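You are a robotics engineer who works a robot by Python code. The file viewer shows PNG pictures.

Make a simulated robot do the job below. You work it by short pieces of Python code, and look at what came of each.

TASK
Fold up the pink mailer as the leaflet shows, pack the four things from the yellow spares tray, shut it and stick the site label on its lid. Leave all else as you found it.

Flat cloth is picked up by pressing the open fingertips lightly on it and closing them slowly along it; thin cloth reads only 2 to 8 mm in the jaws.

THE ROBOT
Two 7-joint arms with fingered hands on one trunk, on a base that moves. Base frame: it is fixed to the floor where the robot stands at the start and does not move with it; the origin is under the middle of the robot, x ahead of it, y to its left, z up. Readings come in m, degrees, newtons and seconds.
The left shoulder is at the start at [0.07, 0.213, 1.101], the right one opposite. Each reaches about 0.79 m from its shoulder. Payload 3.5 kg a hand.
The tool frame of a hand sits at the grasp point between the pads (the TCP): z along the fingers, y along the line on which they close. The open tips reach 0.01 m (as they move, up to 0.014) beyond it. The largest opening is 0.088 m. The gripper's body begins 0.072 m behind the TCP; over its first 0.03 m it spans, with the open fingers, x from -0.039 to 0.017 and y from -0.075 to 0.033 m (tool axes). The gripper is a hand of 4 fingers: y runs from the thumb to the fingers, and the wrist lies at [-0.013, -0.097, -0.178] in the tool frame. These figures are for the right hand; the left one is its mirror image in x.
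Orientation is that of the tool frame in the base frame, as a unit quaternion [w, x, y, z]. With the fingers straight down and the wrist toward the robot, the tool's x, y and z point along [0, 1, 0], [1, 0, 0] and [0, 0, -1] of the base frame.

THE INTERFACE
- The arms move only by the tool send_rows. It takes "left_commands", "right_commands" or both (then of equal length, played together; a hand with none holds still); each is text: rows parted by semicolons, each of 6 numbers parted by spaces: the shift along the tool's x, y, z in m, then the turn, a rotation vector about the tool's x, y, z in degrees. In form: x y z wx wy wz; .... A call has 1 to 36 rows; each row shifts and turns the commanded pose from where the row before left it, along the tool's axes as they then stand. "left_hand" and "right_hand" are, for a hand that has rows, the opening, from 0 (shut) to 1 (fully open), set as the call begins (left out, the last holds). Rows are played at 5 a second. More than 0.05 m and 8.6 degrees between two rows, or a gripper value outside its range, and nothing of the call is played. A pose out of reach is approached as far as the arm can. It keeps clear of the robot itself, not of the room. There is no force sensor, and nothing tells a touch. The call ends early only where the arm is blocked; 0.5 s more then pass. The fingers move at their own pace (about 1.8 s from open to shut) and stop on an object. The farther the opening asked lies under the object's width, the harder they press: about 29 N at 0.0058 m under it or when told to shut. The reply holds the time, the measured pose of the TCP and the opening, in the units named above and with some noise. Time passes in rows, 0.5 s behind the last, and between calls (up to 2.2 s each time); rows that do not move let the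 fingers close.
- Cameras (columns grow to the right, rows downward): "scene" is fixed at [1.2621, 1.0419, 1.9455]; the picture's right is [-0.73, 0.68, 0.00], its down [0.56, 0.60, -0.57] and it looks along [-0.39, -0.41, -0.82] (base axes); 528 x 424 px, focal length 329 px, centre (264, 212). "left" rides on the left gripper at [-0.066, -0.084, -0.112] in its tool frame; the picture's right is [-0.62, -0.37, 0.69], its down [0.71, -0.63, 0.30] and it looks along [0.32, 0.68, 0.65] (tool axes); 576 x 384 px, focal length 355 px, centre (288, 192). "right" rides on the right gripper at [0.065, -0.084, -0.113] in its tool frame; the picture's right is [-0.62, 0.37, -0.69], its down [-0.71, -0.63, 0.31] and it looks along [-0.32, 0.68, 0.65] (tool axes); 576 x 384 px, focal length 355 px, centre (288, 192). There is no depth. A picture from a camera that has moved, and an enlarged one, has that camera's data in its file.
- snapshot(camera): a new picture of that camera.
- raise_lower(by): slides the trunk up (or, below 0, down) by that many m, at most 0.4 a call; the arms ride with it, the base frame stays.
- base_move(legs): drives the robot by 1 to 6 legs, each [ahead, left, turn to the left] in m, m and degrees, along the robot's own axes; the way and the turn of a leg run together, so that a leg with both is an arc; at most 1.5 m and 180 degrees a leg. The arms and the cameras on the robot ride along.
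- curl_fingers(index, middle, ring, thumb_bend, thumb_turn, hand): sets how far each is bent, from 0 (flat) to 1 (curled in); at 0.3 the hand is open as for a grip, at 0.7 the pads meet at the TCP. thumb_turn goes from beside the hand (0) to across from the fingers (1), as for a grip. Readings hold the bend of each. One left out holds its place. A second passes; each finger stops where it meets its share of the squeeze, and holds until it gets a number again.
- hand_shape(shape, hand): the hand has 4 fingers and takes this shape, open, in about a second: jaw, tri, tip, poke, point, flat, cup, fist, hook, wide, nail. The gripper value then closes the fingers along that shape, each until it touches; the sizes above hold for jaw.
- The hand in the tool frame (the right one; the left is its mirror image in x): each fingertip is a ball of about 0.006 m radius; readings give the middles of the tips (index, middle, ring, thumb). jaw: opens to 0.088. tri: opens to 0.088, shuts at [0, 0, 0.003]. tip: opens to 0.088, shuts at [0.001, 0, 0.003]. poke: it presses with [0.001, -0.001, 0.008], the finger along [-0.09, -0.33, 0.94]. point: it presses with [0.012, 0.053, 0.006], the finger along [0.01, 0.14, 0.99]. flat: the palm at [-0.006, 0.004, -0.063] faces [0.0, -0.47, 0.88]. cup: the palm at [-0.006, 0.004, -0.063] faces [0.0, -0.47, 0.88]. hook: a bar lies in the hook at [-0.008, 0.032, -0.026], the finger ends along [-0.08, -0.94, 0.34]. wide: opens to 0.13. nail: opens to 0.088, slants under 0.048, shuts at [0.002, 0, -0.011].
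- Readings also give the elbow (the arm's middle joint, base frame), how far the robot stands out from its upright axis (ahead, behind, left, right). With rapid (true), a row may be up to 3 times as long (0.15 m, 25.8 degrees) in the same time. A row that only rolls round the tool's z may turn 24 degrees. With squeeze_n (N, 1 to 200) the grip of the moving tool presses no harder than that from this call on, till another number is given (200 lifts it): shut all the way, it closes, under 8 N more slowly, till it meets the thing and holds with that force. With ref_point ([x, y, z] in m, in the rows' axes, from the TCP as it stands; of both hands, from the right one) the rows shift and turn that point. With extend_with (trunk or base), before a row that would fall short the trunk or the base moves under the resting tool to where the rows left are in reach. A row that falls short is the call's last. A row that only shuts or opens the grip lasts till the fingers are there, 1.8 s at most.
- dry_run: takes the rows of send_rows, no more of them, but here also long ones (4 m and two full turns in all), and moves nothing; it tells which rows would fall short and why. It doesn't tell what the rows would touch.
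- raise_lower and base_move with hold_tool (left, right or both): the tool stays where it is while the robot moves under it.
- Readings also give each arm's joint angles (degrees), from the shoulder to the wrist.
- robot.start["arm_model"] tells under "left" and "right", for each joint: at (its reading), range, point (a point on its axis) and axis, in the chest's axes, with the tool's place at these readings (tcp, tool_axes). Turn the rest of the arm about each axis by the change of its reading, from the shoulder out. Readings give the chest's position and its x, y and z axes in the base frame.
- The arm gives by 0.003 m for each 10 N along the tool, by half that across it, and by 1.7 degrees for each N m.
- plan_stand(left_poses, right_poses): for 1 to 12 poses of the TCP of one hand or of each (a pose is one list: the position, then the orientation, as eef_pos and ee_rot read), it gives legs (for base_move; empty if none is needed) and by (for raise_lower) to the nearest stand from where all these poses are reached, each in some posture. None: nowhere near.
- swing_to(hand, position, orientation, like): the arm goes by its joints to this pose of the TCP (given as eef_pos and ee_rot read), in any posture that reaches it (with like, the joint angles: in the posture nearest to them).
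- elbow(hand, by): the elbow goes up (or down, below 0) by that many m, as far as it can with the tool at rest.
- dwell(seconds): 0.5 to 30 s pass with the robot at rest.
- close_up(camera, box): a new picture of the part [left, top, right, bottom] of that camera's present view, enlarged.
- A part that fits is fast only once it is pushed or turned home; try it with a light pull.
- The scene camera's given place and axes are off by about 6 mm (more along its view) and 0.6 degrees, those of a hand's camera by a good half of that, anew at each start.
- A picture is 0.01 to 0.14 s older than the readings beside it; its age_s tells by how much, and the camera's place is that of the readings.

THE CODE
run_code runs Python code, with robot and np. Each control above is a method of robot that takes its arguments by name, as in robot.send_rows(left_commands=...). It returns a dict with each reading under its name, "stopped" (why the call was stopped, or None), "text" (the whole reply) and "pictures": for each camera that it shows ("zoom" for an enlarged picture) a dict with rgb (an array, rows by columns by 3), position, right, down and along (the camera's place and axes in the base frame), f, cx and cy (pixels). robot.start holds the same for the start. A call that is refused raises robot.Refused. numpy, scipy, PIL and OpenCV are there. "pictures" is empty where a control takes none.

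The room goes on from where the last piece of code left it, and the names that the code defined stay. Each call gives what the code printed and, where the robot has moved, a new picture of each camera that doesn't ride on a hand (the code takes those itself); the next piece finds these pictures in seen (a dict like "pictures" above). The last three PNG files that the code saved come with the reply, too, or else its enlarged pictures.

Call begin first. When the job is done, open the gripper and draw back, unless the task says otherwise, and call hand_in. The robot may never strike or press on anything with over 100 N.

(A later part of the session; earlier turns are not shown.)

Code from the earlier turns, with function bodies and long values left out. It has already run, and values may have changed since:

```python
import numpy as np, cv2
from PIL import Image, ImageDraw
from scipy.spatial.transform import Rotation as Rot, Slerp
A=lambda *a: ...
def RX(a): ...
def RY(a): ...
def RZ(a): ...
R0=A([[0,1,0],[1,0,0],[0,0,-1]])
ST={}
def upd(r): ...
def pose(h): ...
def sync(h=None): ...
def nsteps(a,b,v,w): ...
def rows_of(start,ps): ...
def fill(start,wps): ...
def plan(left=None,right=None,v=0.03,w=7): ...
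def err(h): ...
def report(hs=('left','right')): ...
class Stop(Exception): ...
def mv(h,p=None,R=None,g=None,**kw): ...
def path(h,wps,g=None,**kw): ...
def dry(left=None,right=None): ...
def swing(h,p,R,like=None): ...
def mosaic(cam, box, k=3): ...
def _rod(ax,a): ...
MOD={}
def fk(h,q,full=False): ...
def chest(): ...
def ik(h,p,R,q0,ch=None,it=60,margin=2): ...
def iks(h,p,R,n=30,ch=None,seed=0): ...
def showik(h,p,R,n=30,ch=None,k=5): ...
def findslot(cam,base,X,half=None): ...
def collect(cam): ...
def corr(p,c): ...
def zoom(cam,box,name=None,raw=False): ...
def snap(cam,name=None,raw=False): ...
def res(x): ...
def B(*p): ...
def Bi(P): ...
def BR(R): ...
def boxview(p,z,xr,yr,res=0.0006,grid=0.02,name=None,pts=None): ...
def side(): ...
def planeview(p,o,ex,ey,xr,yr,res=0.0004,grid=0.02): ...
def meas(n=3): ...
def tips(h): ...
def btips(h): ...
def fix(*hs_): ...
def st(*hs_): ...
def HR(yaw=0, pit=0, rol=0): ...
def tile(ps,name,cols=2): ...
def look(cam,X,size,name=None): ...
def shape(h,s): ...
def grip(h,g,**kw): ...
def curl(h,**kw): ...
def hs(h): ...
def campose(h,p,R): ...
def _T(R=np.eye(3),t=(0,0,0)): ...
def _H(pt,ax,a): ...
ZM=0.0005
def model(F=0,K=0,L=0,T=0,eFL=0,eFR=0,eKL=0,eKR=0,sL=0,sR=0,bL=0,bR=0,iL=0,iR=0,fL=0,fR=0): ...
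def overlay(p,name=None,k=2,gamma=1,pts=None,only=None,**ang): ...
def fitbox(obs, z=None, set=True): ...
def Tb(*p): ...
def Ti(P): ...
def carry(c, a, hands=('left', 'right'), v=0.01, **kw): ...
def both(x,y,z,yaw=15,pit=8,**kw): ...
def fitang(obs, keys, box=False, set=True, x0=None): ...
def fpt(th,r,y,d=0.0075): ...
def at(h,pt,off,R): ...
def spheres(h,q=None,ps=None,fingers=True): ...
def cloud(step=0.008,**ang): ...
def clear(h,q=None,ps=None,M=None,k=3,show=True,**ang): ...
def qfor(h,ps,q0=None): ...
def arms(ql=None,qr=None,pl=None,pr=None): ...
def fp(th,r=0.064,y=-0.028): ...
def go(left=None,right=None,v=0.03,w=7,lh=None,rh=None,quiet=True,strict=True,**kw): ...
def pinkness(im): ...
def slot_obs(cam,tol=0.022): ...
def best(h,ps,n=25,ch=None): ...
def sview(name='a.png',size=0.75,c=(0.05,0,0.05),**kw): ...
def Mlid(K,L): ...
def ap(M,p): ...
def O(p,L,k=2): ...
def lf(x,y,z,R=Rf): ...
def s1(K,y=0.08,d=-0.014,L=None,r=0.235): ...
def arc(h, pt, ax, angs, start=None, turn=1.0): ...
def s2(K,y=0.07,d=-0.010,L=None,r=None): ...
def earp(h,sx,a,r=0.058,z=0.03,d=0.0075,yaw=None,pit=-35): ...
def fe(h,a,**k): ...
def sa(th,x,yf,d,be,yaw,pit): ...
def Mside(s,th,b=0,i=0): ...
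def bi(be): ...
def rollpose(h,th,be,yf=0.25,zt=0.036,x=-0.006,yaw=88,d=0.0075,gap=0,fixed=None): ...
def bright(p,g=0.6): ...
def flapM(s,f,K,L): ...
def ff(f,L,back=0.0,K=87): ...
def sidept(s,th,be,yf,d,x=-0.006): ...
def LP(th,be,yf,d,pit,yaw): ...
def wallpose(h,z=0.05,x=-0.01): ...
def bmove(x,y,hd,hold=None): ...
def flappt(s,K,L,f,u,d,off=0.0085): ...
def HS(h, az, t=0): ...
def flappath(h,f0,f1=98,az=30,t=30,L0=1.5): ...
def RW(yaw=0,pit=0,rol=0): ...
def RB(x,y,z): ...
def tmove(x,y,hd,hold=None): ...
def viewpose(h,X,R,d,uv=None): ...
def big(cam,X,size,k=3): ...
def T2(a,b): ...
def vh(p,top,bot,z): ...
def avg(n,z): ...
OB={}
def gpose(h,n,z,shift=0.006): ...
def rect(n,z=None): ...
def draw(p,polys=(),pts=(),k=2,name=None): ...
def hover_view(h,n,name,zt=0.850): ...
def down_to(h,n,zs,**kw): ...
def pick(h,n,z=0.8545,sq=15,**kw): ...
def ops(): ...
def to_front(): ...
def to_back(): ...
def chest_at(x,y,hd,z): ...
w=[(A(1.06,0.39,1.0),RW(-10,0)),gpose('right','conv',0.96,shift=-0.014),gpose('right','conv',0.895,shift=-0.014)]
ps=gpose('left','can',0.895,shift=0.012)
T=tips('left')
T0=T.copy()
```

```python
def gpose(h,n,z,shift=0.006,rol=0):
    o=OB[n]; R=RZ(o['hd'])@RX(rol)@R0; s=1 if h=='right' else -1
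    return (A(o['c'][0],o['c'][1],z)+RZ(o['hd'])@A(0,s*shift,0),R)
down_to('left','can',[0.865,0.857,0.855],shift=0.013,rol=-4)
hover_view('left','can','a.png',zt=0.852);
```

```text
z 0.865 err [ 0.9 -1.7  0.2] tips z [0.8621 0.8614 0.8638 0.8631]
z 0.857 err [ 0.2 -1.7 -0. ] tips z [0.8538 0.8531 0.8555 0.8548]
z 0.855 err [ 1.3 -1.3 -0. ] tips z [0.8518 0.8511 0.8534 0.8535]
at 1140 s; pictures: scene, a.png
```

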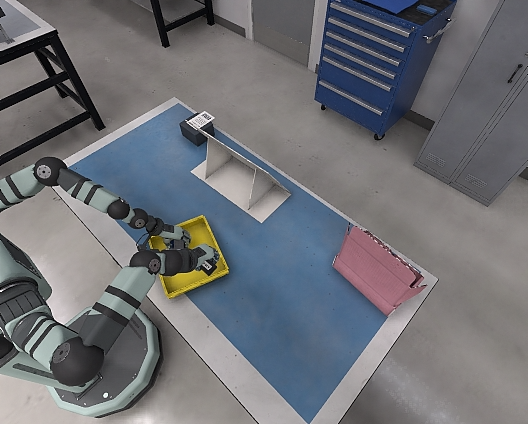

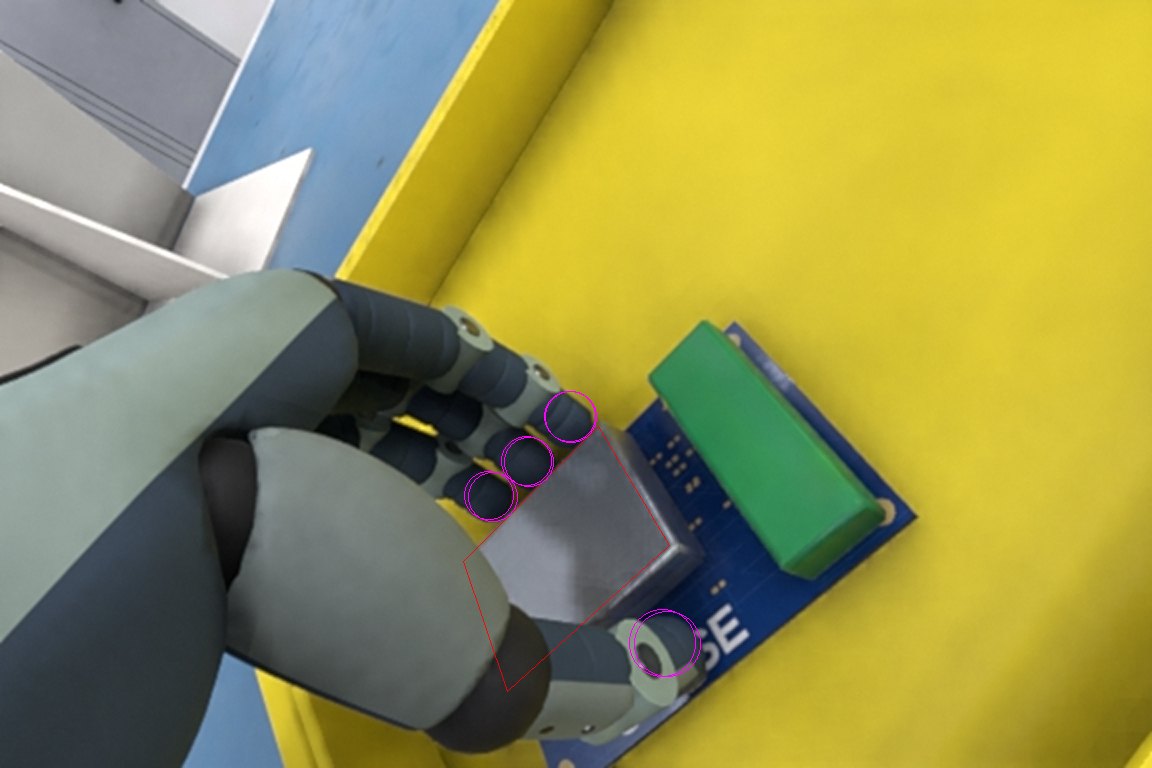

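```python
pick('left','can',z=0.8543,sq=12,shift=0.013,rol=-4); ref_l=snap('left')
upd(robot.dwell(seconds=5)); ops()
tile([ref_l,snap('left'),look('right',pose('left')[0],0.2),look('scene',pose('left')[0],0.25)],'a.png')
```

```text
open 0.032 [0.55, 0.55, 0.55, 0.56, 1.0] [[-4.9, 21.7, 2.6], [8.5, 23.2, 2.6], [23.5, 22.8, 0.3], [-0.1, -21.5, 1.7]]
open 0.0317
   open 0.0312 0.0301
at 1152 s; pictures: scene, a.png
```

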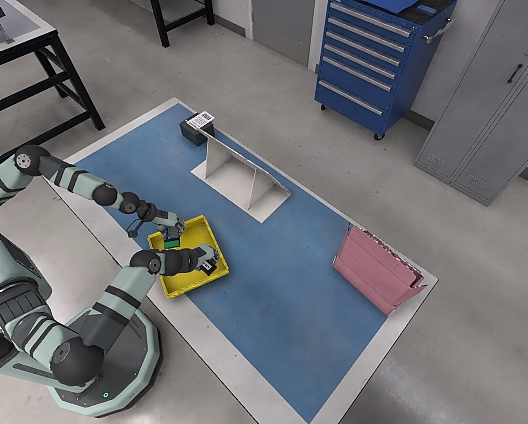

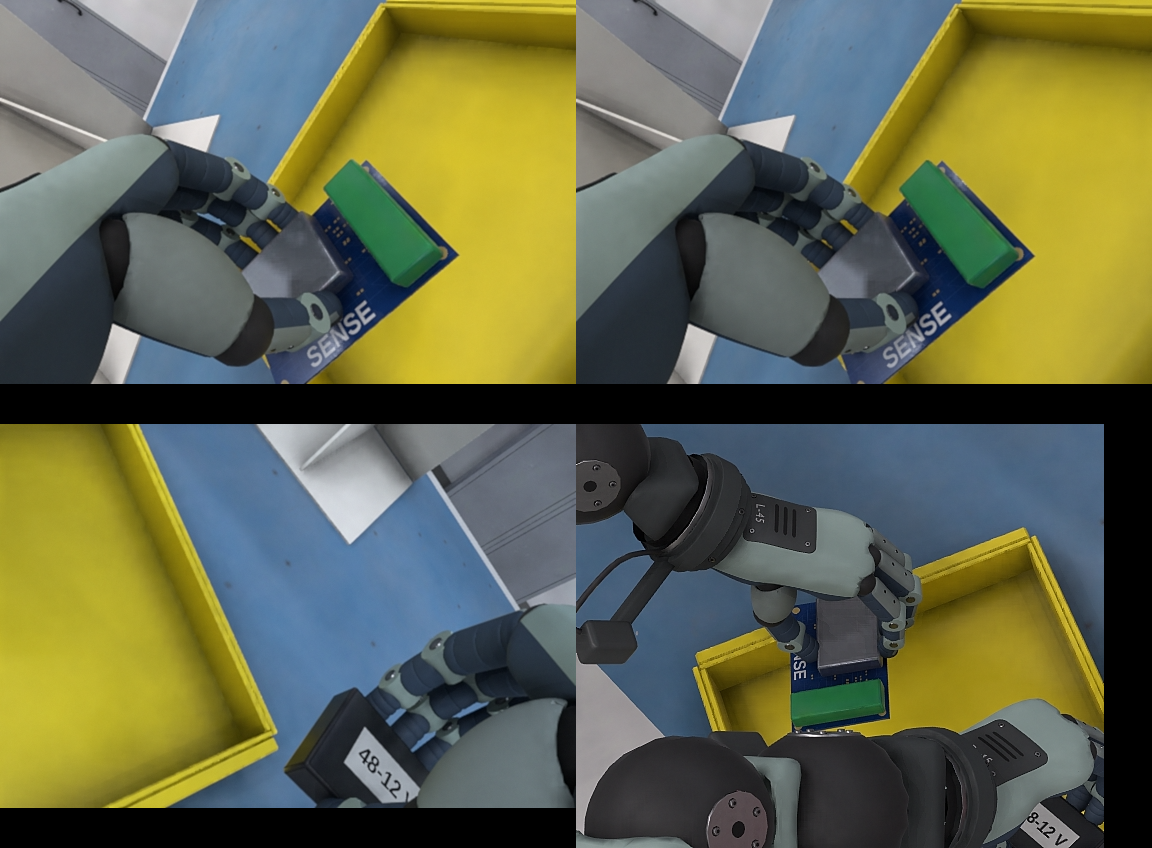

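```python
def gcen():
    z=zoom('left',[300,130,480,310]); im=np.asarray(z['rgb']).astype(float); m=(im[...,1]>1.5*im[...,0])&(im[...,1]>1.3*im[...,2])&(im[...,1]>40)
    v,u=np.nonzero(m); return np.round(A((u.mean()-z['cx'])/z['f'],(v.mean()-z['cy'])/z['f'])*160,2),ST['left_opening'],ST['time_s']
print(gcen())
go(left=[(RB(0.52,0.05,1.02),RW(-25,0,-4)),(RB(0.52,0.2,1.06),RW(-20,0,-4))],right=[(RB(0.50,-0.3,1.06),RW(15,0)),(RB(0.52,-0.2,1.06),RW(20,0))],v=0.02,w=5); print(gcen())
upd(robot.raise_lower(by=0.14)); meas(1); sync(); print(gcen())
upd(robot.dwell(seconds=10)); print(gcen()); st()
tile([snap('left'),snap('right')],'a.png')
```

```text
(array([42.4 , 15.26]), 0.0312, 1151.5)
(array([42.28, 15.22]), 0.0313, 1156.9)
(array([42.45, 15.29]), 0.0304, 1159.6)
(array([43.  , 16.75]), 0.0302, 1169.6)
left B [ 502.3 -928.4  361.2] err [0.  0.  0.1] rot [-0.  0. -0.] op 0.0302 tips [[482.1, -916.5, 357.9], [478.3, -932.2, 356.9], [474.0, -944.7, 359.6], [523.2, -934.1, 359.6]] J [146, 46, 50, 107, 50, -14, -44]
right B [ 460.8 -529.9  359.5] err [ 0.  -0.1  0.1] rot [0. 0. 0.] op 0.0296 tips [[444.6, -543.3, 356.0], [437.5, -530.8, 356.8], [431.0, -517.5, 359.8], [482.2, -520.6, 357.0]] J [150, 42, 44, 109, 46, -13, -42]
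at 1170 s; pictures: scene, a.png
```

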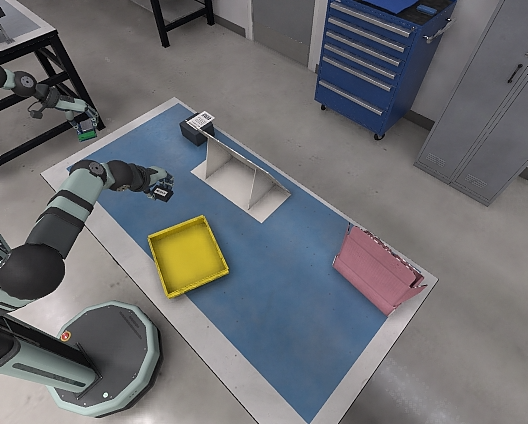

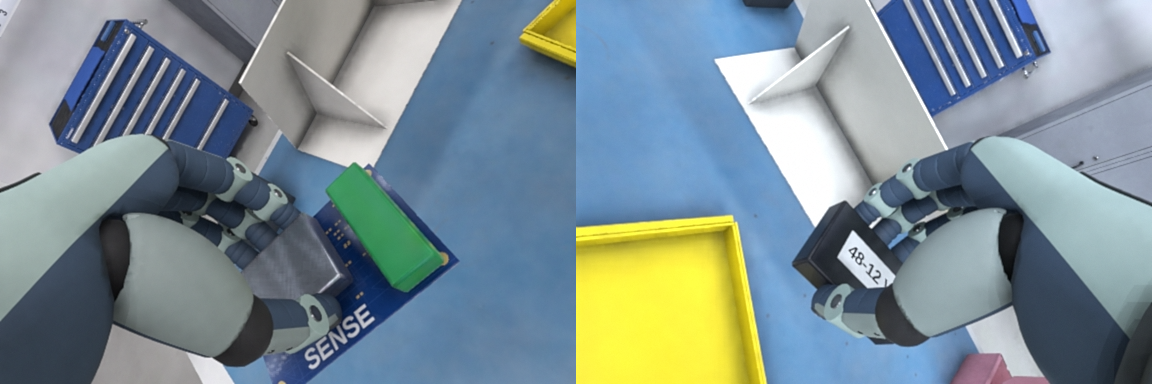

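```python
upd(robot.raise_lower(by=-0.14)); meas(1); sync(); print(gcen())
go(left=[(RB(0.52,0.2,0.87),RW(-20,0,-4))],v=0.02); print(gcen()); a0=zoom('left',[200,130,480,384])
for i in range(4):
    upd(robot.dwell(seconds=8)); print(gcen(),ST['left_bend'],np.round(A(ST['left_fingertips'])*1000,1).tolist())
tile([a0,zoom('left',[200,130,480,384])],'a.png')
```

```text
(array([42.8, 15.6]), 0.0304, 1172.4)
(array([42.55, 15.55]), 0.0297, 1174.9)
(array([42.84, 15.71]), 0.0298, 1182.9) [0.55, 0.55, 0.55, 0.57, 1.0] [[-5.9, 22.3, 3.7], [8.9, 22.2, 2.6], [22.7, 22.3, -0.1], [-0.7, -22.8, 3.2]]
(array([42.13, 15.26]), 0.0311, 1190.9) [0.56, 0.56, 0.55, 0.57, 1.0] [[-5.5, 22.4, 3.1], [8.9, 22.2, 2.6], [22.7, 22.3, -0.1], [-0.7, -22.8, 3.2]]
(array([42.88, 15.19]), 0.0296, 1198.9) [0.55, 0.56, 0.56, 0.57, 1.0] [[-5.7, 22.3, 4.9], [9.9, 22.3, 2.7], [22.7, 22.3, -0.1], [-0.7, -22.8, 3.2]]
(array([42.88, 15.46]), 0.0292, 1206.9) [0.55, 0.55, 0.56, 0.58, 1.0] [[-5.4, 22.1, 3.8], [9.2, 21.7, 2.8], [22.2, 21.8, 0.2], [-0.7, -22.8, 3.2]]
at 1207 s; pictures: scene, a.png
```

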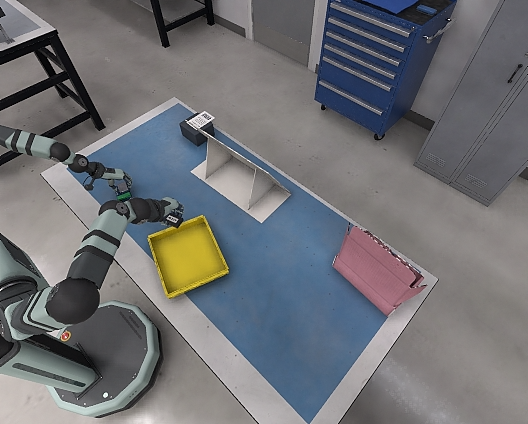

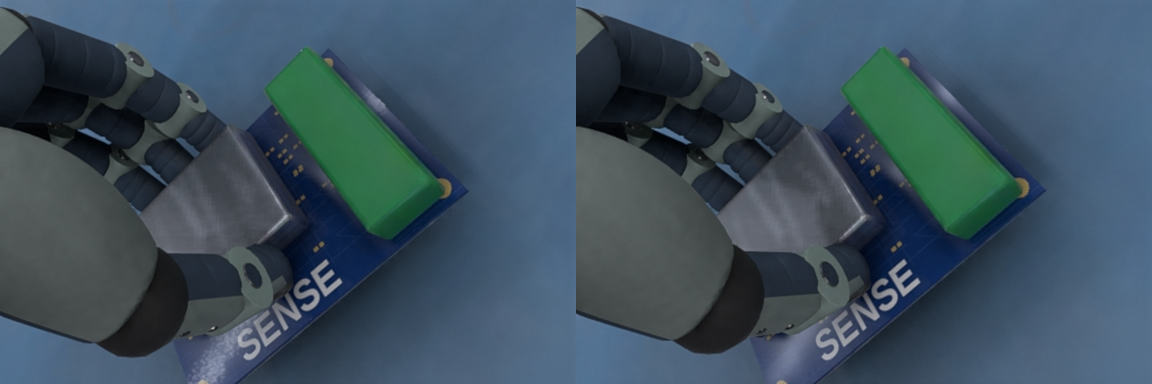

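```python
go(left=[(RB(0.52,0.2,1.06),RW(-20,0,-4))],v=0.02)
upd(robot.raise_lower(by=0.14)); meas(1); sync()
for x in[(1.15,-1.1,180),(1.15,-1.5,180),(0.75,-1.9,90),(0,-1.9,90),(-0.41,-1.5,0),(-0.42,-0.3,0)]:
    tmove(*x); g=gcen(); print('   ',g,ST['right_opening'])
    if np.linalg.norm(g[0]-A(42.6,15.5))>3.5: raise Stop('board moves')
t=B(-0.53,0,0); bmove(t[0],t[1],-2)
go(left=[(B(-0.06,0.22,0.33),HR(-30,0,-4))],right=[(B(-0.06,-0.22,0.33),HR(30))],v=0.02,w=5)
upd(robot.raise_lower(by=-0.14)); meas(2); sync(); st()
overlay(snap('left'),'a.png'); overlay(snap('right'),'b.png');
```

```text
base [1.7066, 0.0876, -176.1] None
    (array([42.43, 14.62]), 0.0299, 1215.2) 0.03
base [1.7347, -0.3096, -175.7] None
    (array([42.45, 15.52]), 0.0297, 1219.4) 0.03
base [1.3572, -0.7543, 95.3] None
    (array([42.  , 15.34]), 0.0296, 1224.8) 0.0297
base [0.6226, -0.783, 93.6] None
    (array([42.04, 15.32]), 0.0296, 1229.9) 0.03
base [0.1685, -0.4146, 5.0] None
    (array([42.18, 16.29]), 0.0297, 1234.9) 0.0299
base [0.0955, 0.7905, 3.2] None
    (array([41.5 , 16.95]), 0.0291, 1242.7) 0.0294
base [0.1189, 0.9672, -2.3] None
left B [-58.8 219.9 191.1] err [0. 0. 0.] rot [0. 0. 0.] op 0.0298 tips [[-42.7, 204.5, 188.7], [-35.9, 216.2, 187.7], [-27.5, 228.3, 189.0], [-76.6, 230.5, 187.4]] J [149, 58, 47, 118, 50, -15, -55]
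right B [ -58.9 -218.6  190.3] err [0. 0. 0.] rot [0. 0. 0.] op 0.029 tips [[-42.8, -204.1, 187.4], [-36.0, -217.1, 187.3], [-28.4, -229.6, 189.2], [-78.9, -230.1, 187.5]] J [153, 53, 41, 119, 45, -13, -53]
at 1250 s; pictures: scene, a.png, b.png
```

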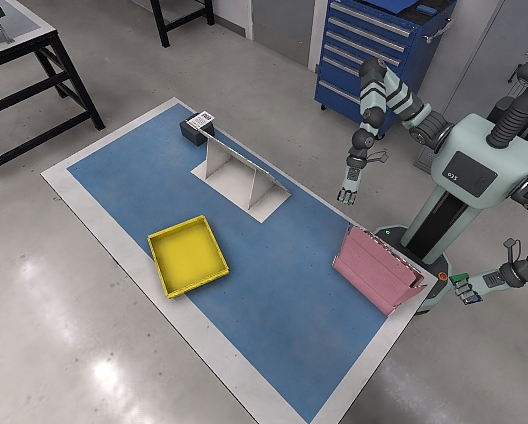

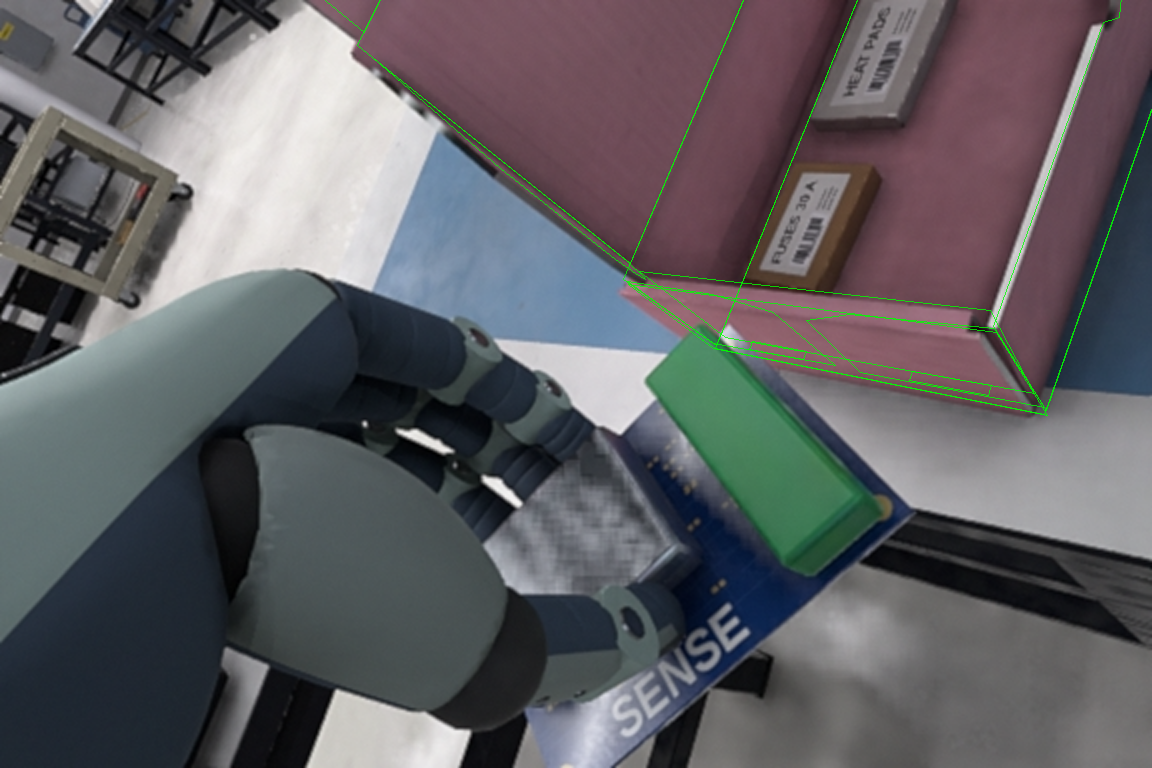

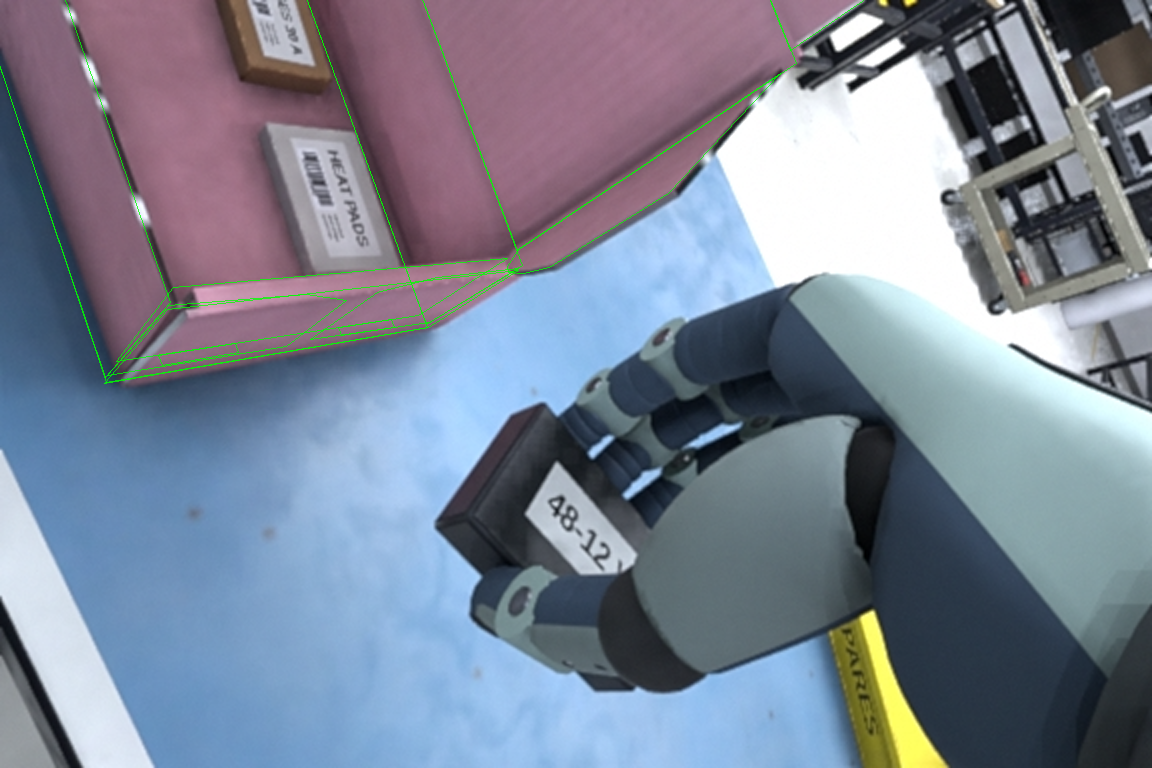

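```python
Rl=HR(0,0,-4)
go(left=[(B(-0.05,0.12,0.14),HR(-12,0,-4)),(B(-0.012,0.05,0.125),Rl),(B(-0.012,0.05,0.045),Rl)],v=0.015,w=4); fix('left')
go(left=[(B(-0.017,0.05,0.022),Rl)],v=0.005); meas(2); st('left'); clear('left')
snap('left','a.png'); overlay(snap('right'),'b.png');
```

```text
left B [-14.5  50.3  21.2] err [ 2.5  0.3 -0.8] rot [ 0.1  0.3 -0. ] op 0.0291 tips [[7.1, 45.0, 18.8], [7.3, 59.0, 17.2], [7.5, 72.6, 19.2], [-35.5, 49.8, 18.2]] J [118, 12, 50, 109, 49, 21, 5]
left [('thenar', 'F', 17), ('palm', 'F', 23), ('palm', 'iL', 25)]
at 1260 s; pictures: scene, a.png, b.png
```

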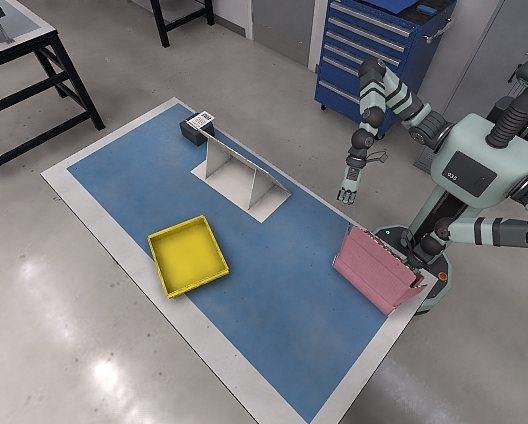

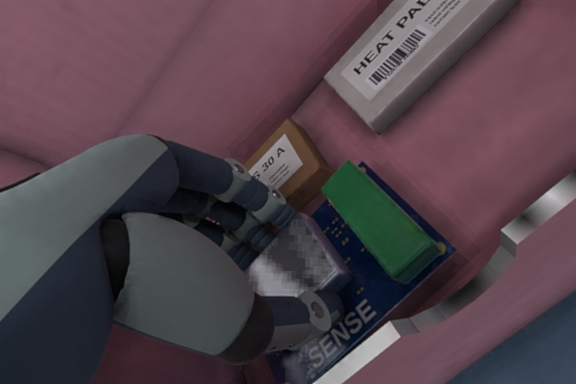

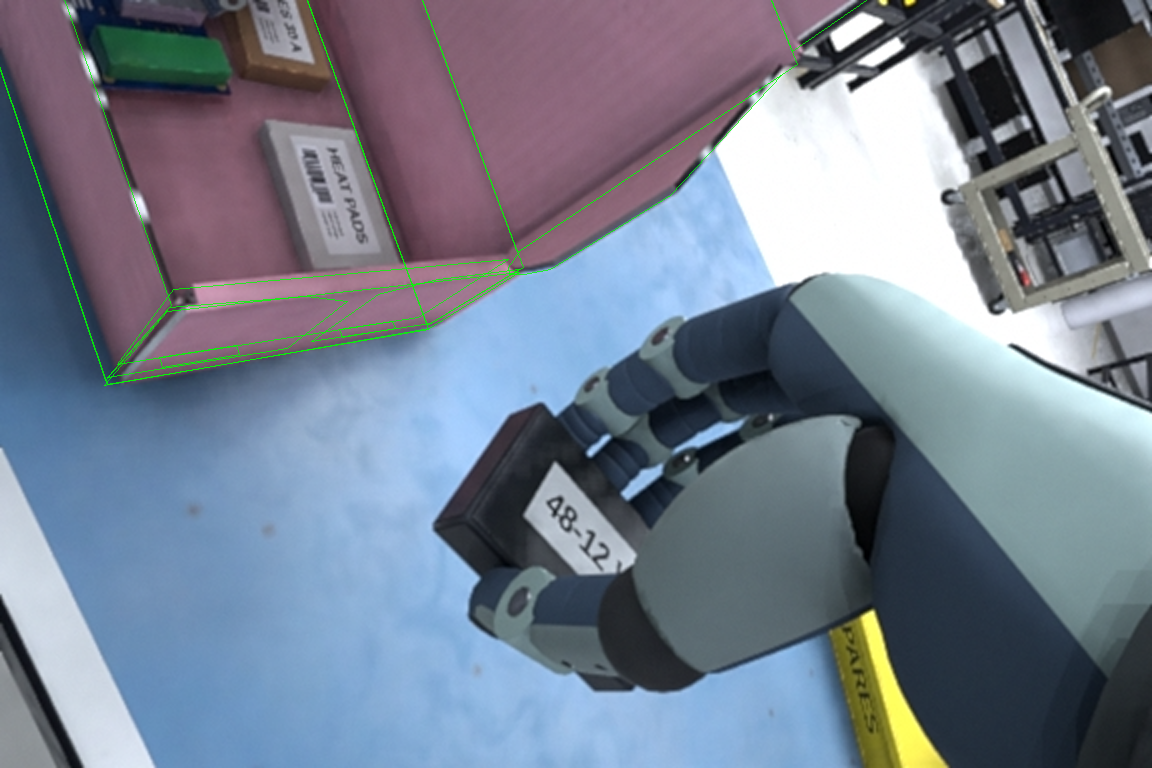

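```python
go(left=[(B(-0.019,0.05,0.012),Rl)],v=0.003); st('left'); grip('left',0.45); st('left')
go(left=[(B(-0.017,0.05,0.035),Rl),(B(-0.012,0.05,0.11),HR(0)),(B(-0.05,0.13,0.14),HR(-15)),(B(-0.07,0.2,0.15),HR(-50))],v=0.012,w=5)
go(right=[(B(-0.05,-0.13,0.14),HR(12)),(B(-0.012,-0.048,0.125),HR(0)),(B(-0.015,-0.048,0.045),HR(0))],v=0.015,w=4); fix('right')
go(right=[(B(-0.021,-0.048,0.02),HR(0))],v=0.005); meas(2); st('right'); clear('right')
snap('right','a.png'); overlay(snap('left'),'b.png');
```

```text
left B [-18.7  48.8  12.5] err [ 0.3 -1.2  0.5] rot [ 0.   0.2 -0. ] op 0.0292 tips [[3.0, 43.5, 10.1], [3.4, 58.7, 9.1], [2.1, 70.3, 10.7], [-39.8, 47.6, 10.1]] J [117, 12, 50, 109, 49, 22, 5]
left B [-18.4  48.6  12.3] err [ 0.6 -1.4  0.3] rot [ 0.   0.3 -0. ] op 0.0399 tips [[7.4, 43.5, 10.0], [9.0, 58.6, 8.0], [8.2, 70.2, 9.6], [-45.7, 47.7, 9.6]] J [117, 12, 50, 109, 49, 22, 5]
right B [-22.2 -49.2  19.8] err [-1.2 -1.2 -0.2] rot [ 0.1  0.2 -0.1] op 0.029 tips [[-2.5, -43.4, 17.3], [-1.6, -58.0, 16.4], [-1.5, -73.4, 18.4], [-46.0, -47.9, 16.3]] J [121, 5, 46, 109, 48, 19, 8]
right [('thenar', 'F', 10), ('palm', 'F', 17), ('flange', 'F', 27)]
at 1276 s; pictures: scene, a.png, b.png
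```

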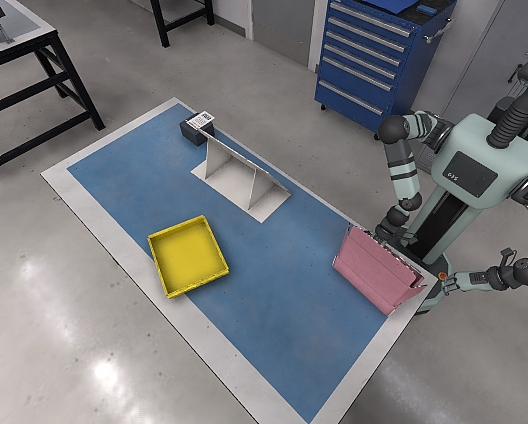

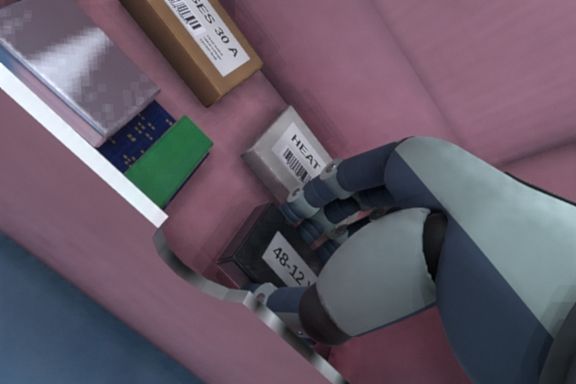

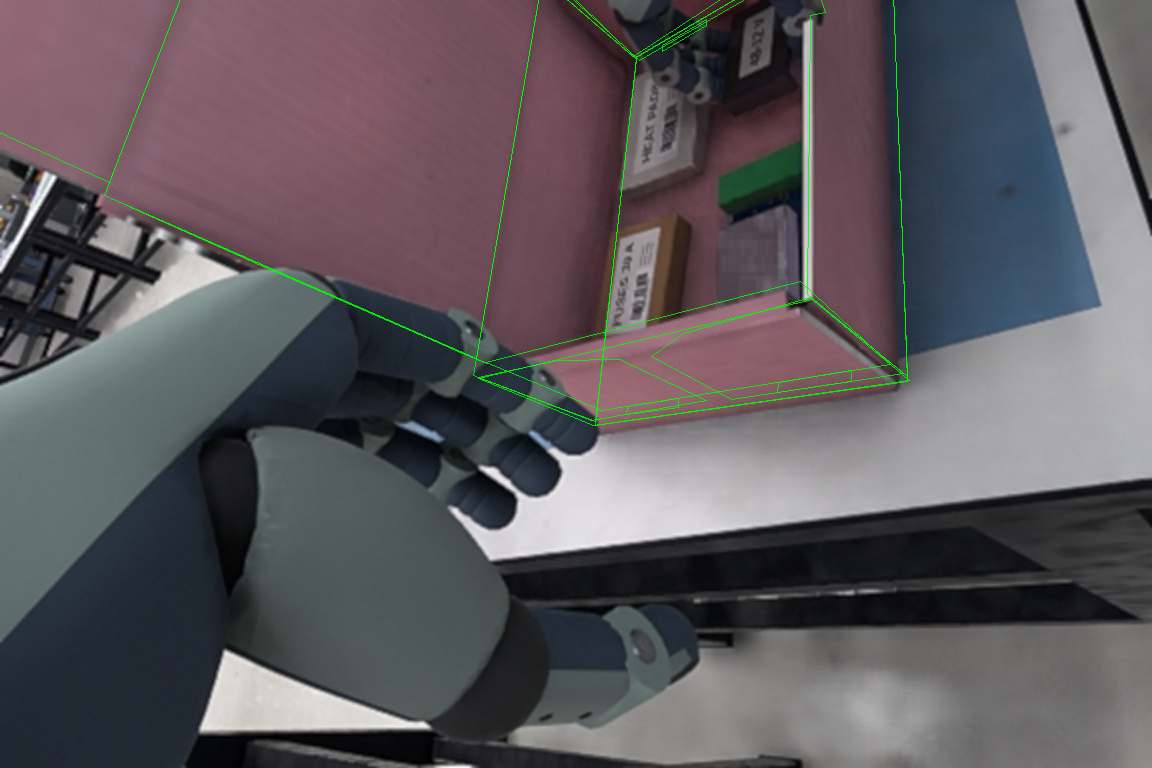

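```python
go(right=[(B(-0.019,-0.048,0.011),HR(0))],v=0.003); st('right'); grip('right',0.45); st('right')
go(right=[(B(-0.017,-0.048,0.035),HR(0)),(B(-0.01,-0.046,0.11),HR(0)),(B(-0.0,-0.046,0.125),HR(40,8))],v=0.012,w=5,squeeze_n=200)
p=snap('right','a.png')
Image.fromarray(np.hstack([np.asarray(boxview(q,0.006,(-0.09,0.09),(-0.13,0.13),0.0004,0.02)) for q in(p,snap('left'))])).save('b.png')
```

```text
right B [-20.1 -49.5  12.2] err [-1.1 -1.5  1.2] rot [ 0.1  0.2 -0.1] op 0.0294 tips [[-0.4, -43.6, 9.7], [-0.6, -57.9, 9.4], [0.6, -73.6, 10.8], [-42.9, -49.2, 9.4]] J [120, 5, 45, 108, 47, 19, 8]
right B [-18.1 -49.7  11.5] err [ 0.9 -1.7  0.5] rot [ 0.1  0.2 -0.1] op 0.0422 tips [[10.2, -43.8, 8.5], [8.0, -58.9, 8.2], [7.1, -73.9, 10.3], [-47.1, -49.7, 8.8]] J [120, 5, 45, 108, 47, 19, 8]
at 1283 s; pictures: scene, a.png, b.png
```

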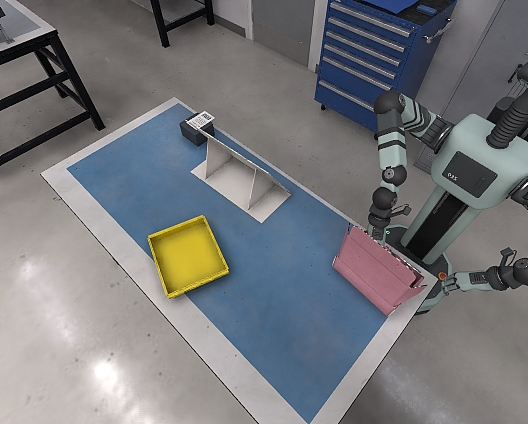

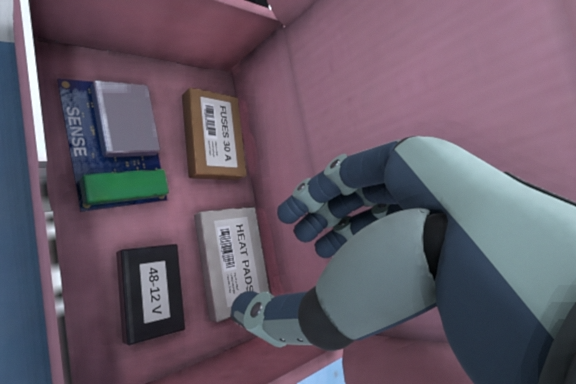

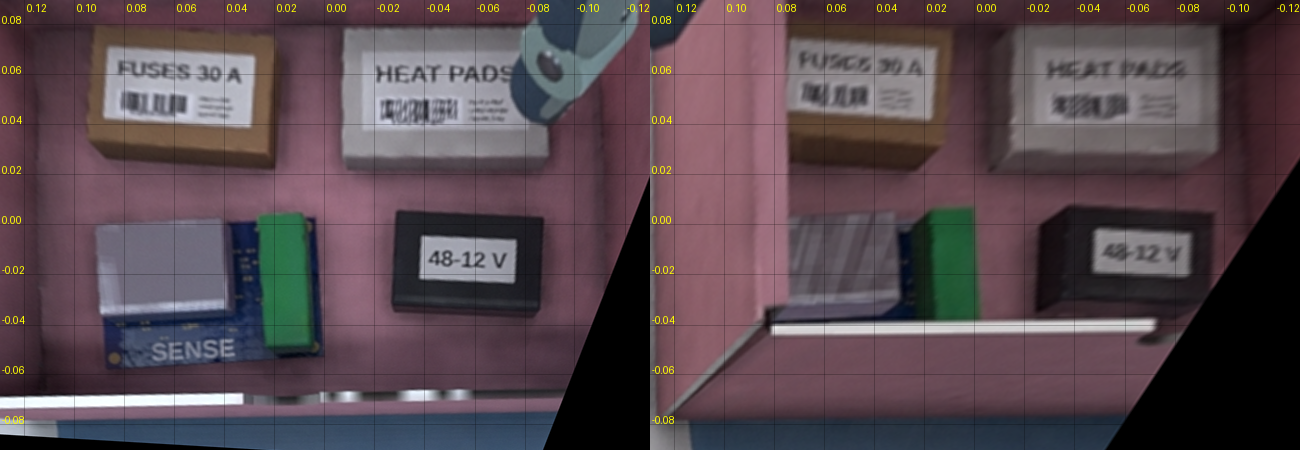

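```python
def MTuck(K,L,T): return Mlid(K,L)@_H((.311,0,ZM),(0,-1,0),T)
def tuckpose(L,T,lead,y=-0.035,d=0.052,K=87):
    R=HR(0,-(K+L+T-90)-lead); return (B(ap(MTuck(K,L,T),(0.311+d,y,-0.0005)))-R@A(0,0,0.003),R)
TP=[(4,0,0),(11,3,6),(17,7,10),(18,15,10),(17,30,8),(13,45,4),(8,60,0),(3,75,-4),(-1,90,-8),(-4,104,-12)]
hl=(B(-0.042,0.1195,0.052),HR(-90)); ql=qfor('left',hl); print(np.round(ql)); clear('left',ql,hl,L=18)
for dz in(0,-0.08):
    ch=(chest()[0]+A(0,0,dz),chest()[1]); q=ST['right_joint angles']; print(dz)
    for L,T,ld in TP:
        ps=tuckpose(L,T,ld); q,e=ik('right',*ps,q,ch,150); print(L,T,np.round(Bi(ps[0])*1000),np.round(q),round(e,4),end=' ')
        if dz==0: arms(ql,q,hl,ps)
        else: print()
overlay(snap('left'),'a.png'); sview('c.png',0.5,(0.05,0,0.15));
```

```text
[ 119.   36.   44.   98.   22.  -35. -104.]
left [('flange', 'fL', 4), ('palm', 'fL', 7), ('J7', 'fL', 8)]
0
4 0 [ 81. -35. 287.] [140.  -2.  48.  65.  54. -28. -18.] 0.0 arms 184 ('fore', 'cam')
11 3 [ 52. -35. 285.] [147.   7.  54.  94.  54.  -0.  -4.] 0.0 arms 163 ('fore', 'cam')
17 7 [ 27. -35. 279.] [150.   6.  54. 111.  57.  20.  11.] 0.0 arms 155 ('fore', 'cam')
18 15 [ 16. -35. 275.] [151.   2.  53. 118.  63.  32.  24.] 0.0 arms 154 ('J7', 'cam')
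17 30 [  8. -35. 268.] [148. -10.  49. 123.  78.  44.  50.] 0.0 arms 142 ('J7', 'cam')
13 45 [ 12. -35. 262.] [148. -21.  41. 123.  82.  47.  66.] 0.005 arms 131 ('J7', 'cam')
8 60 [ 20. -35. 256.] [145. -21.  37. 120.  82.  52.  66.] 0.0216 arms 112 ('palm', 'cam')
3 75 [ 30. -35. 248.] [141. -21.  34. 117.  82.  57.  65.] 0.0378 arms 88 ('palm', 'cam')
-1 90 [ 39. -35. 237.] [137. -21.  30. 112.  82.  63.  65.] 0.0571 arms 63 ('palm', 'cam')
-4 104 [ 47. -35. 226.] [131. -21.  27. 106.  82.  69.  64.] 0.0756 arms 43 ('palm', 'cam')
-0.08
4 0 [ 81. -35. 287.] [143. -11.  38.  44.  56. -48. -27.] 0.0001 
11 3 [ 52. -35. 285.] [150.   6.  58.  81.  59. -11. -14.] 0.0 
17 7 [ 27. -35. 279.] [154.  10.  60. 102.  60.  10.   0.] 0.0 
18 15 [ 16. -35. 275.] [156.   9.  59. 111.  63.  22.  10.] 0.0002 
17 30 [  8. -35. 268.] [156.   3.  56. 120.  70.  37.  27.] 0.0 
13 45 [ 12. -35. 262.] [154.  -4.  52. 121.  78.  45.  41.] 0.0 
8 60 [ 20. -35. 256.] [153. -15.  44. 120.  82.  49.  57.] 0.0 
3 75 [ 30. -35. 248.] [152. -21.  37. 118.  82.  52.  65.] 0.0105 
-1 90 [ 39. -35. 237.] [148. -21.  33. 114.  82.  57.  65.] 0.0313 
-4 104 [ 47. -35. 226.] [143. -21.  30. 110.  82.  63.  64.] 0.0517
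at 1283 s; pictures: a.png, c.png
```

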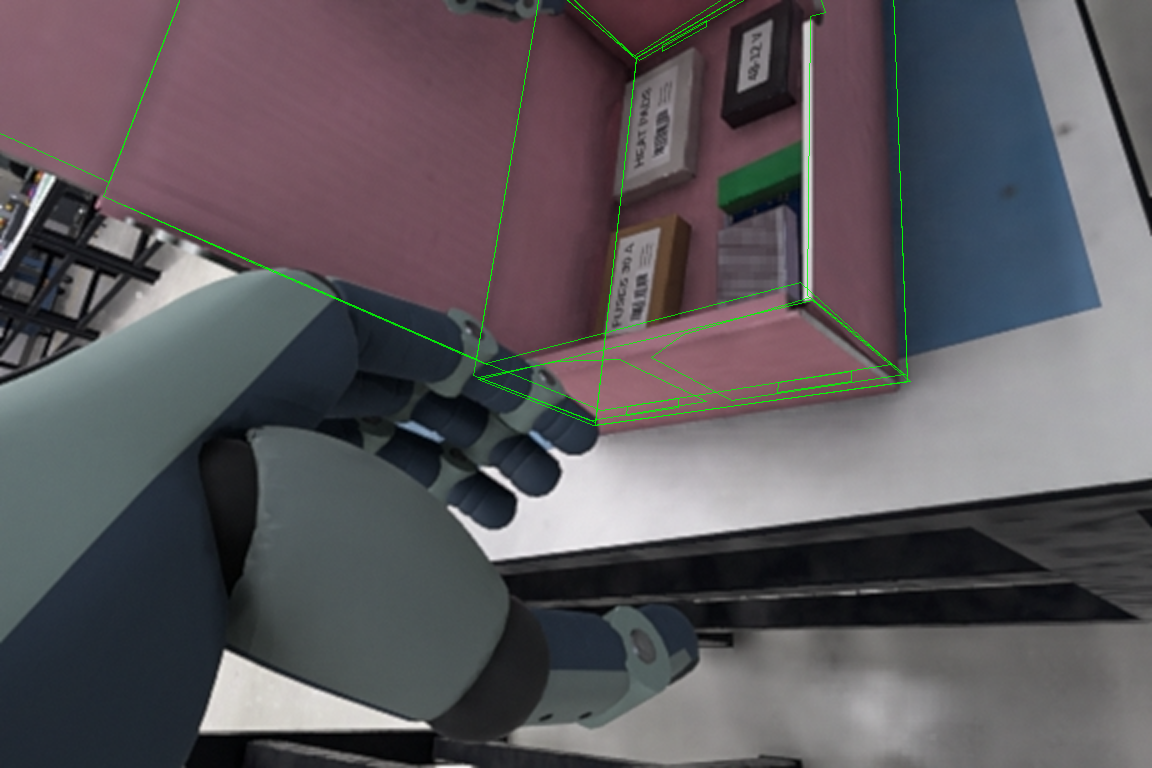

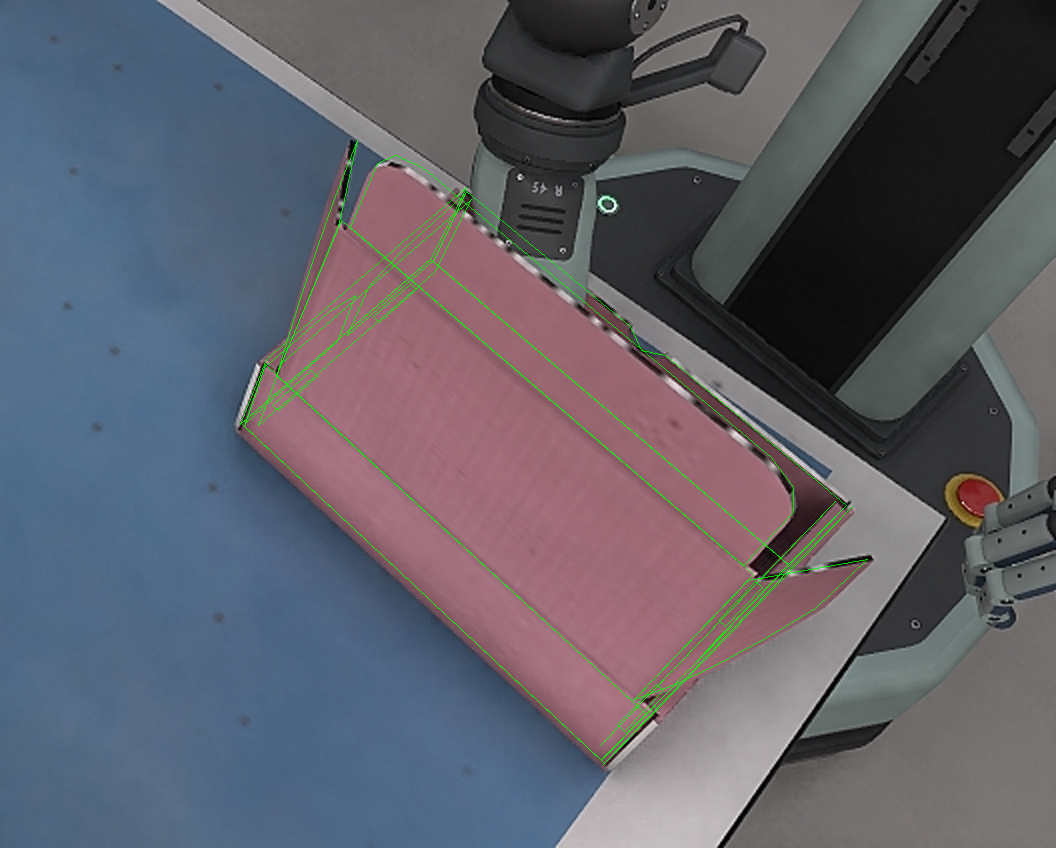

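```python
def ik2(h,p,R,q0,ch=None,it=60):
    c,C=ch or chest(); p=C.T@(A(p)-c); R=C.T@R; m=MOD[h]; q=A(q0).copy(); lo=m['rng'][:,0]+1; hi=m['rng'][:,1]-1
    for k in range(it):
        tp,tR,pts,axs=fk(h,q,True); e=np.r_[p-tp,0.2*Rot.from_matrix(R@tR.T).as_rotvec()]
        J=np.vstack([np.cross(axs,tp-pts).T,0.2*axs.T]); Ji=J.T@np.linalg.inv(J@J.T+1e-5*np.eye(6))
        g=np.exp(-(q-lo)/15)-np.exp(-(hi-q)/15)
        dq=Ji@e+(0.25 if k<it-8 else 0)*(np.eye(7)-Ji@J)@g; s=min(1,0.25/max(1e-9,abs(dq).max())); q=np.clip(q+np.degrees(dq*s),lo,hi)
    return q,np.linalg.norm(e),min((q-lo).min(),(hi-q).min())+1
def tuckpose(L,T,lead,y=-0.035,d=0.052,K=87,rho=0):
    R=HR(0,-(K+L+T-90)-lead)@RY(rho); return (B(ap(MTuck(K,L,T),(0.311+d,y,-0.0005)))-R@A(0,0,0.003),R)
print(np.round(tuckpose(4,0,0,rho=30)[1][:,2],2))
TP=[(4,0,0),(11,3,6),(15,7,8),(15,15,8),(12,30,4),(6,45,0),(-2,60,-5),(-8,75,-10),(-13,90,-13),(-17,104,-15)]
for rho in(0,25,45):
  for dx,dy in((0,0),(-0.05,0),(0,0.1)):
    for dz in(0,-0.1,-0.2):
        ch=(chest()[0]+A(dx,dy,dz),chest()[1]); q=A(130,20,50,80,40,-20,-30); ms=[]
        for L,T,ld in TP[::3]:
            q,e,mg=ik2('right',*tuckpose(L,T,ld,rho=rho),q,ch); ms.append(int(mg) if e<1e-3 else -1)
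        print(rho,dx,dy,dz,ms,np.round(q))
```

```text
[ 0.03  0.5  -0.87]
0 0 0 0 [20, 21, 15, -1] [126. -22.  23. 101.  83.  56.  80.]
0 0 0 -0.1 [9, 17, 18, 5] [139.  -7.  45. 105.  78.  62.  39.]
0 0 0 -0.2 [-1, 13, 18, 25] [125.  21.  84. 102.  58.  70. -28.]
0 -0.05 0 0 [10, 25, 22, 30] [118.   7.  46.  97.  26.  83. -21.]
0 -0.05 0 -0.1 [6, 23, 24, 38] [124.  16.  59.  99.  27.  74. -34.]
0 -0.05 0 -0.2 [-1, 18, 24, 43] [125.  20.  76.  93.  32.  65. -46.]
0 0 0.1 0 [26, 22, 21, 26] [131.  13.  28. 117.  26.  88.  -5.]
0 0 0.1 -0.1 [21, 19, 24, 25] [141.  28.  35. 119.   2.  75. -41.]
0 0 0.1 -0.2 [-1, -1, -1, -1] [ -65.  117.  -30.   88.  -83. -114.  102.]
25 0 0 0 [35, 23, 23, 30] [  79.   37.   77.  108.  -53.   39. -117.]
25 0 0 -0.1 [26, 33, 28, 31] [107.  39.  66. 112. -36.  50. -91.]
25 0 0 -0.2 [19, 25, 37, 35] [117.  40.  80. 109.  -2.  48. -68.]
25 -0.05 0 0 [33, 35, 35, 34] [ 90.  32.  65.  95. -50.  38. -99.]
25 -0.05 0 -0.1 [22, 34, 40, 44] [107.  34.  65.  99. -31.  44. -82.]
25 -0.05 0 -0.2 [-1, 24, 39, 48] [116.  35.  77.  96.  -6.  41. -68.]
25 0 0.1 0 [33, 21, 21, 32] [  81.   54.   77.  111.  -46.   27. -106.]
25 0 0.1 -0.1 [25, 31, 26, 29] [100.  57.  76. 114. -27.  34. -90.]
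25 0 0.1 -0.2 [23, 26, 39, 33] [113.  56.  84. 110.  -2.  34. -73.]
45 0 0 0 [44, 24, 28, 41] [ 78.  43.  80. 101. -42.  13. -93.]
45 0 0 -0.1 [35, 31, 31, 38] [ 95.  45.  78. 105. -31.  21. -81.]
45 0 0 -0.2 [26, 35, 40, 41] [108.  45.  83. 102. -15.  22. -67.]
45 -0.05 0 0 [47, 36, 41, 43] [ 80.  36.  78.  86. -41.   9. -85.]
45 -0.05 0 -0.1 [38, 43, 43, 53] [ 96.  39.  76.  91. -31.  15. -75.]
45 -0.05 0 -0.2 [13, 29, 45, 56] [110.  38.  77.  88. -18.  15. -63.]
45 0 0.1 0 [42, 25, 30, 42] [ 79.  56.  78. 100. -41.   1. -85.]
45 0 0.1 -0.1 [33, 32, 32, 40] [ 95.  59.  78. 104. -29.   7. -76.]
45 0 0.1 -0.2 [25, 36, 42, 43] [108.  58.  84. 101. -13.   8. -66.]
at 1283 s; pictures: none, as the robot has not moved
```

```python
go(right=[(B(-0.04,-0.08,0.2),HR(30,-5))],v=0.02)
upd(robot.raise_lower(by=-0.04,hold_tool='both')); meas(2); sync()
hl=(B(-0.04,0.1195,0.05),HR(-90,0,20)); ql=qfor('left',hl); print(np.round(ql)); clear('left',ql,hl,L=15)
kw=dict(y=-0.02,d=0.054,rho=30)
q=A(110,30,60,80,10,-20,-50)
for L,T,ld in TP:
    ps=tuckpose(L,T,ld,**kw); q,e,mg=ik2('right',*ps,q); print(L,T,int(mg),end=' '); clear('right',q,ps,L=L,T=T,k=2); arms(ql,q,hl,ps)
pre=tuckpose(3,0,0,y=-0.045,d=0.098,rho=30)
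W=[(B(-0.02,-0.1,0.33),HR(10,-10)@RY(20)),pre]
dry(right=W+[tuckpose(L,T,ld,**kw) for L,T,ld in TP]);
```

```text
[ 128.   44.   45.  113.   21.  -15. -112.]
left [('palm', 'F', 21), ('thenar', 'sL', 22), ('palm', 'iL', 24)]
4 0 34 right [('palm', 'T', 24), ('thenar', 'T', 30)]
arms 251 ('palm', 'thenar')
11 3 36 right [('palm', 'T', 23), ('thenar', 'T', 31)]
arms 228 ('J6', 'cam')
15 7 34 right [('palm', 'T', 23), ('thenar', 'T', 32)]
arms 213 ('J6', 'cam')
15 15 27 right [('palm', 'T', 23), ('thenar', 'T', 32)]
arms 202 ('J7', 'cam')
12 30 23 right [('palm', 'T', 24), ('thenar', 'T', 31)]
arms 189 ('J7', 'cam')
6 45 23 right [('palm', 'T', 24), ('thenar', 'T', 30)]
arms 178 ('J7', 'cam')
-2 60 26 right [('palm', 'T', 24), ('thenar', 'T', 29)]
arms 170 ('J7', 'cam')
-8 75 27 right [('palm', 'T', 24), ('thenar', 'T', 29)]
arms 160 ('palm', 'cam')
-13 90 30 right [('palm', 'T', 24), ('thenar', 'T', 28)]
arms 136 ('palm', 'cam')
-17 104 35 right [('palm', 'T', 25), ('thenar', 'T', 28)]
arms 112 ('palm', 'cam')
every row is in reach
right fingertips at the last pose, as now bent (base frame): [[0.738, 0.926, 1.097], [0.744, 0.914, 1.095], [0.748, 0.901, 1.093], [0.72, 0.922, 1.047]]
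at 1287 s; pictures: scene
```

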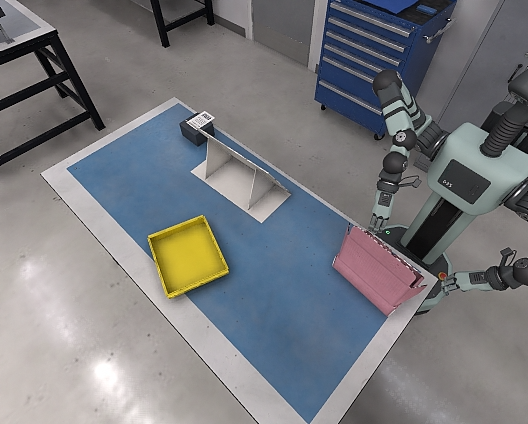

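```python
go(left=[(B(-0.055,0.13,0.125),HR(-90,0,20)),(B(-0.045,0.1195,0.1),HR(-90,0,20))],lh=0.35,v=0.015,w=5); fix('left')
go(left=[hl],v=0.01); grip('left',0,squeeze_n=25); grip('left',0); st('left')
go(right=W,rh=0.4,v=0.02,w=5); fix('right'); st('right')
pr=snap('right'); overlay(pr,'a.png'); pl=snap('left'); overlay(pl,'b.png'); psn=sview('c.png',0.5,(0.05,0,0.2));
```

```text
left B [-40.  118.8  49.4] err [ 0.  -0.7 -0.6] rot [ 0.1 -0.2 -0.1] op 0.0019 tips [[-43.5, 113.7, 43.5], [-30.3, 112.8, 49.6], [-18.8, 112.9, 57.3], [-39.0, 128.8, 47.8]] J [128, 44, 44, 114, 21, -14, -112]
right B [ 84.3 -47.5 333.2] err [ 0.2 -1.   0.2] rot [ 0.2 -0.2  0.1] op 0.036 tips [[107.9, -41.9, 333.5], [106.8, -53.6, 325.8], [109.1, -66.4, 320.8], [60.4, -46.6, 331.3]] J [142, 16, 55, 66, 41, -34, -8]
at 1300 s; pictures: scene, a.png, b.png, c.png
```

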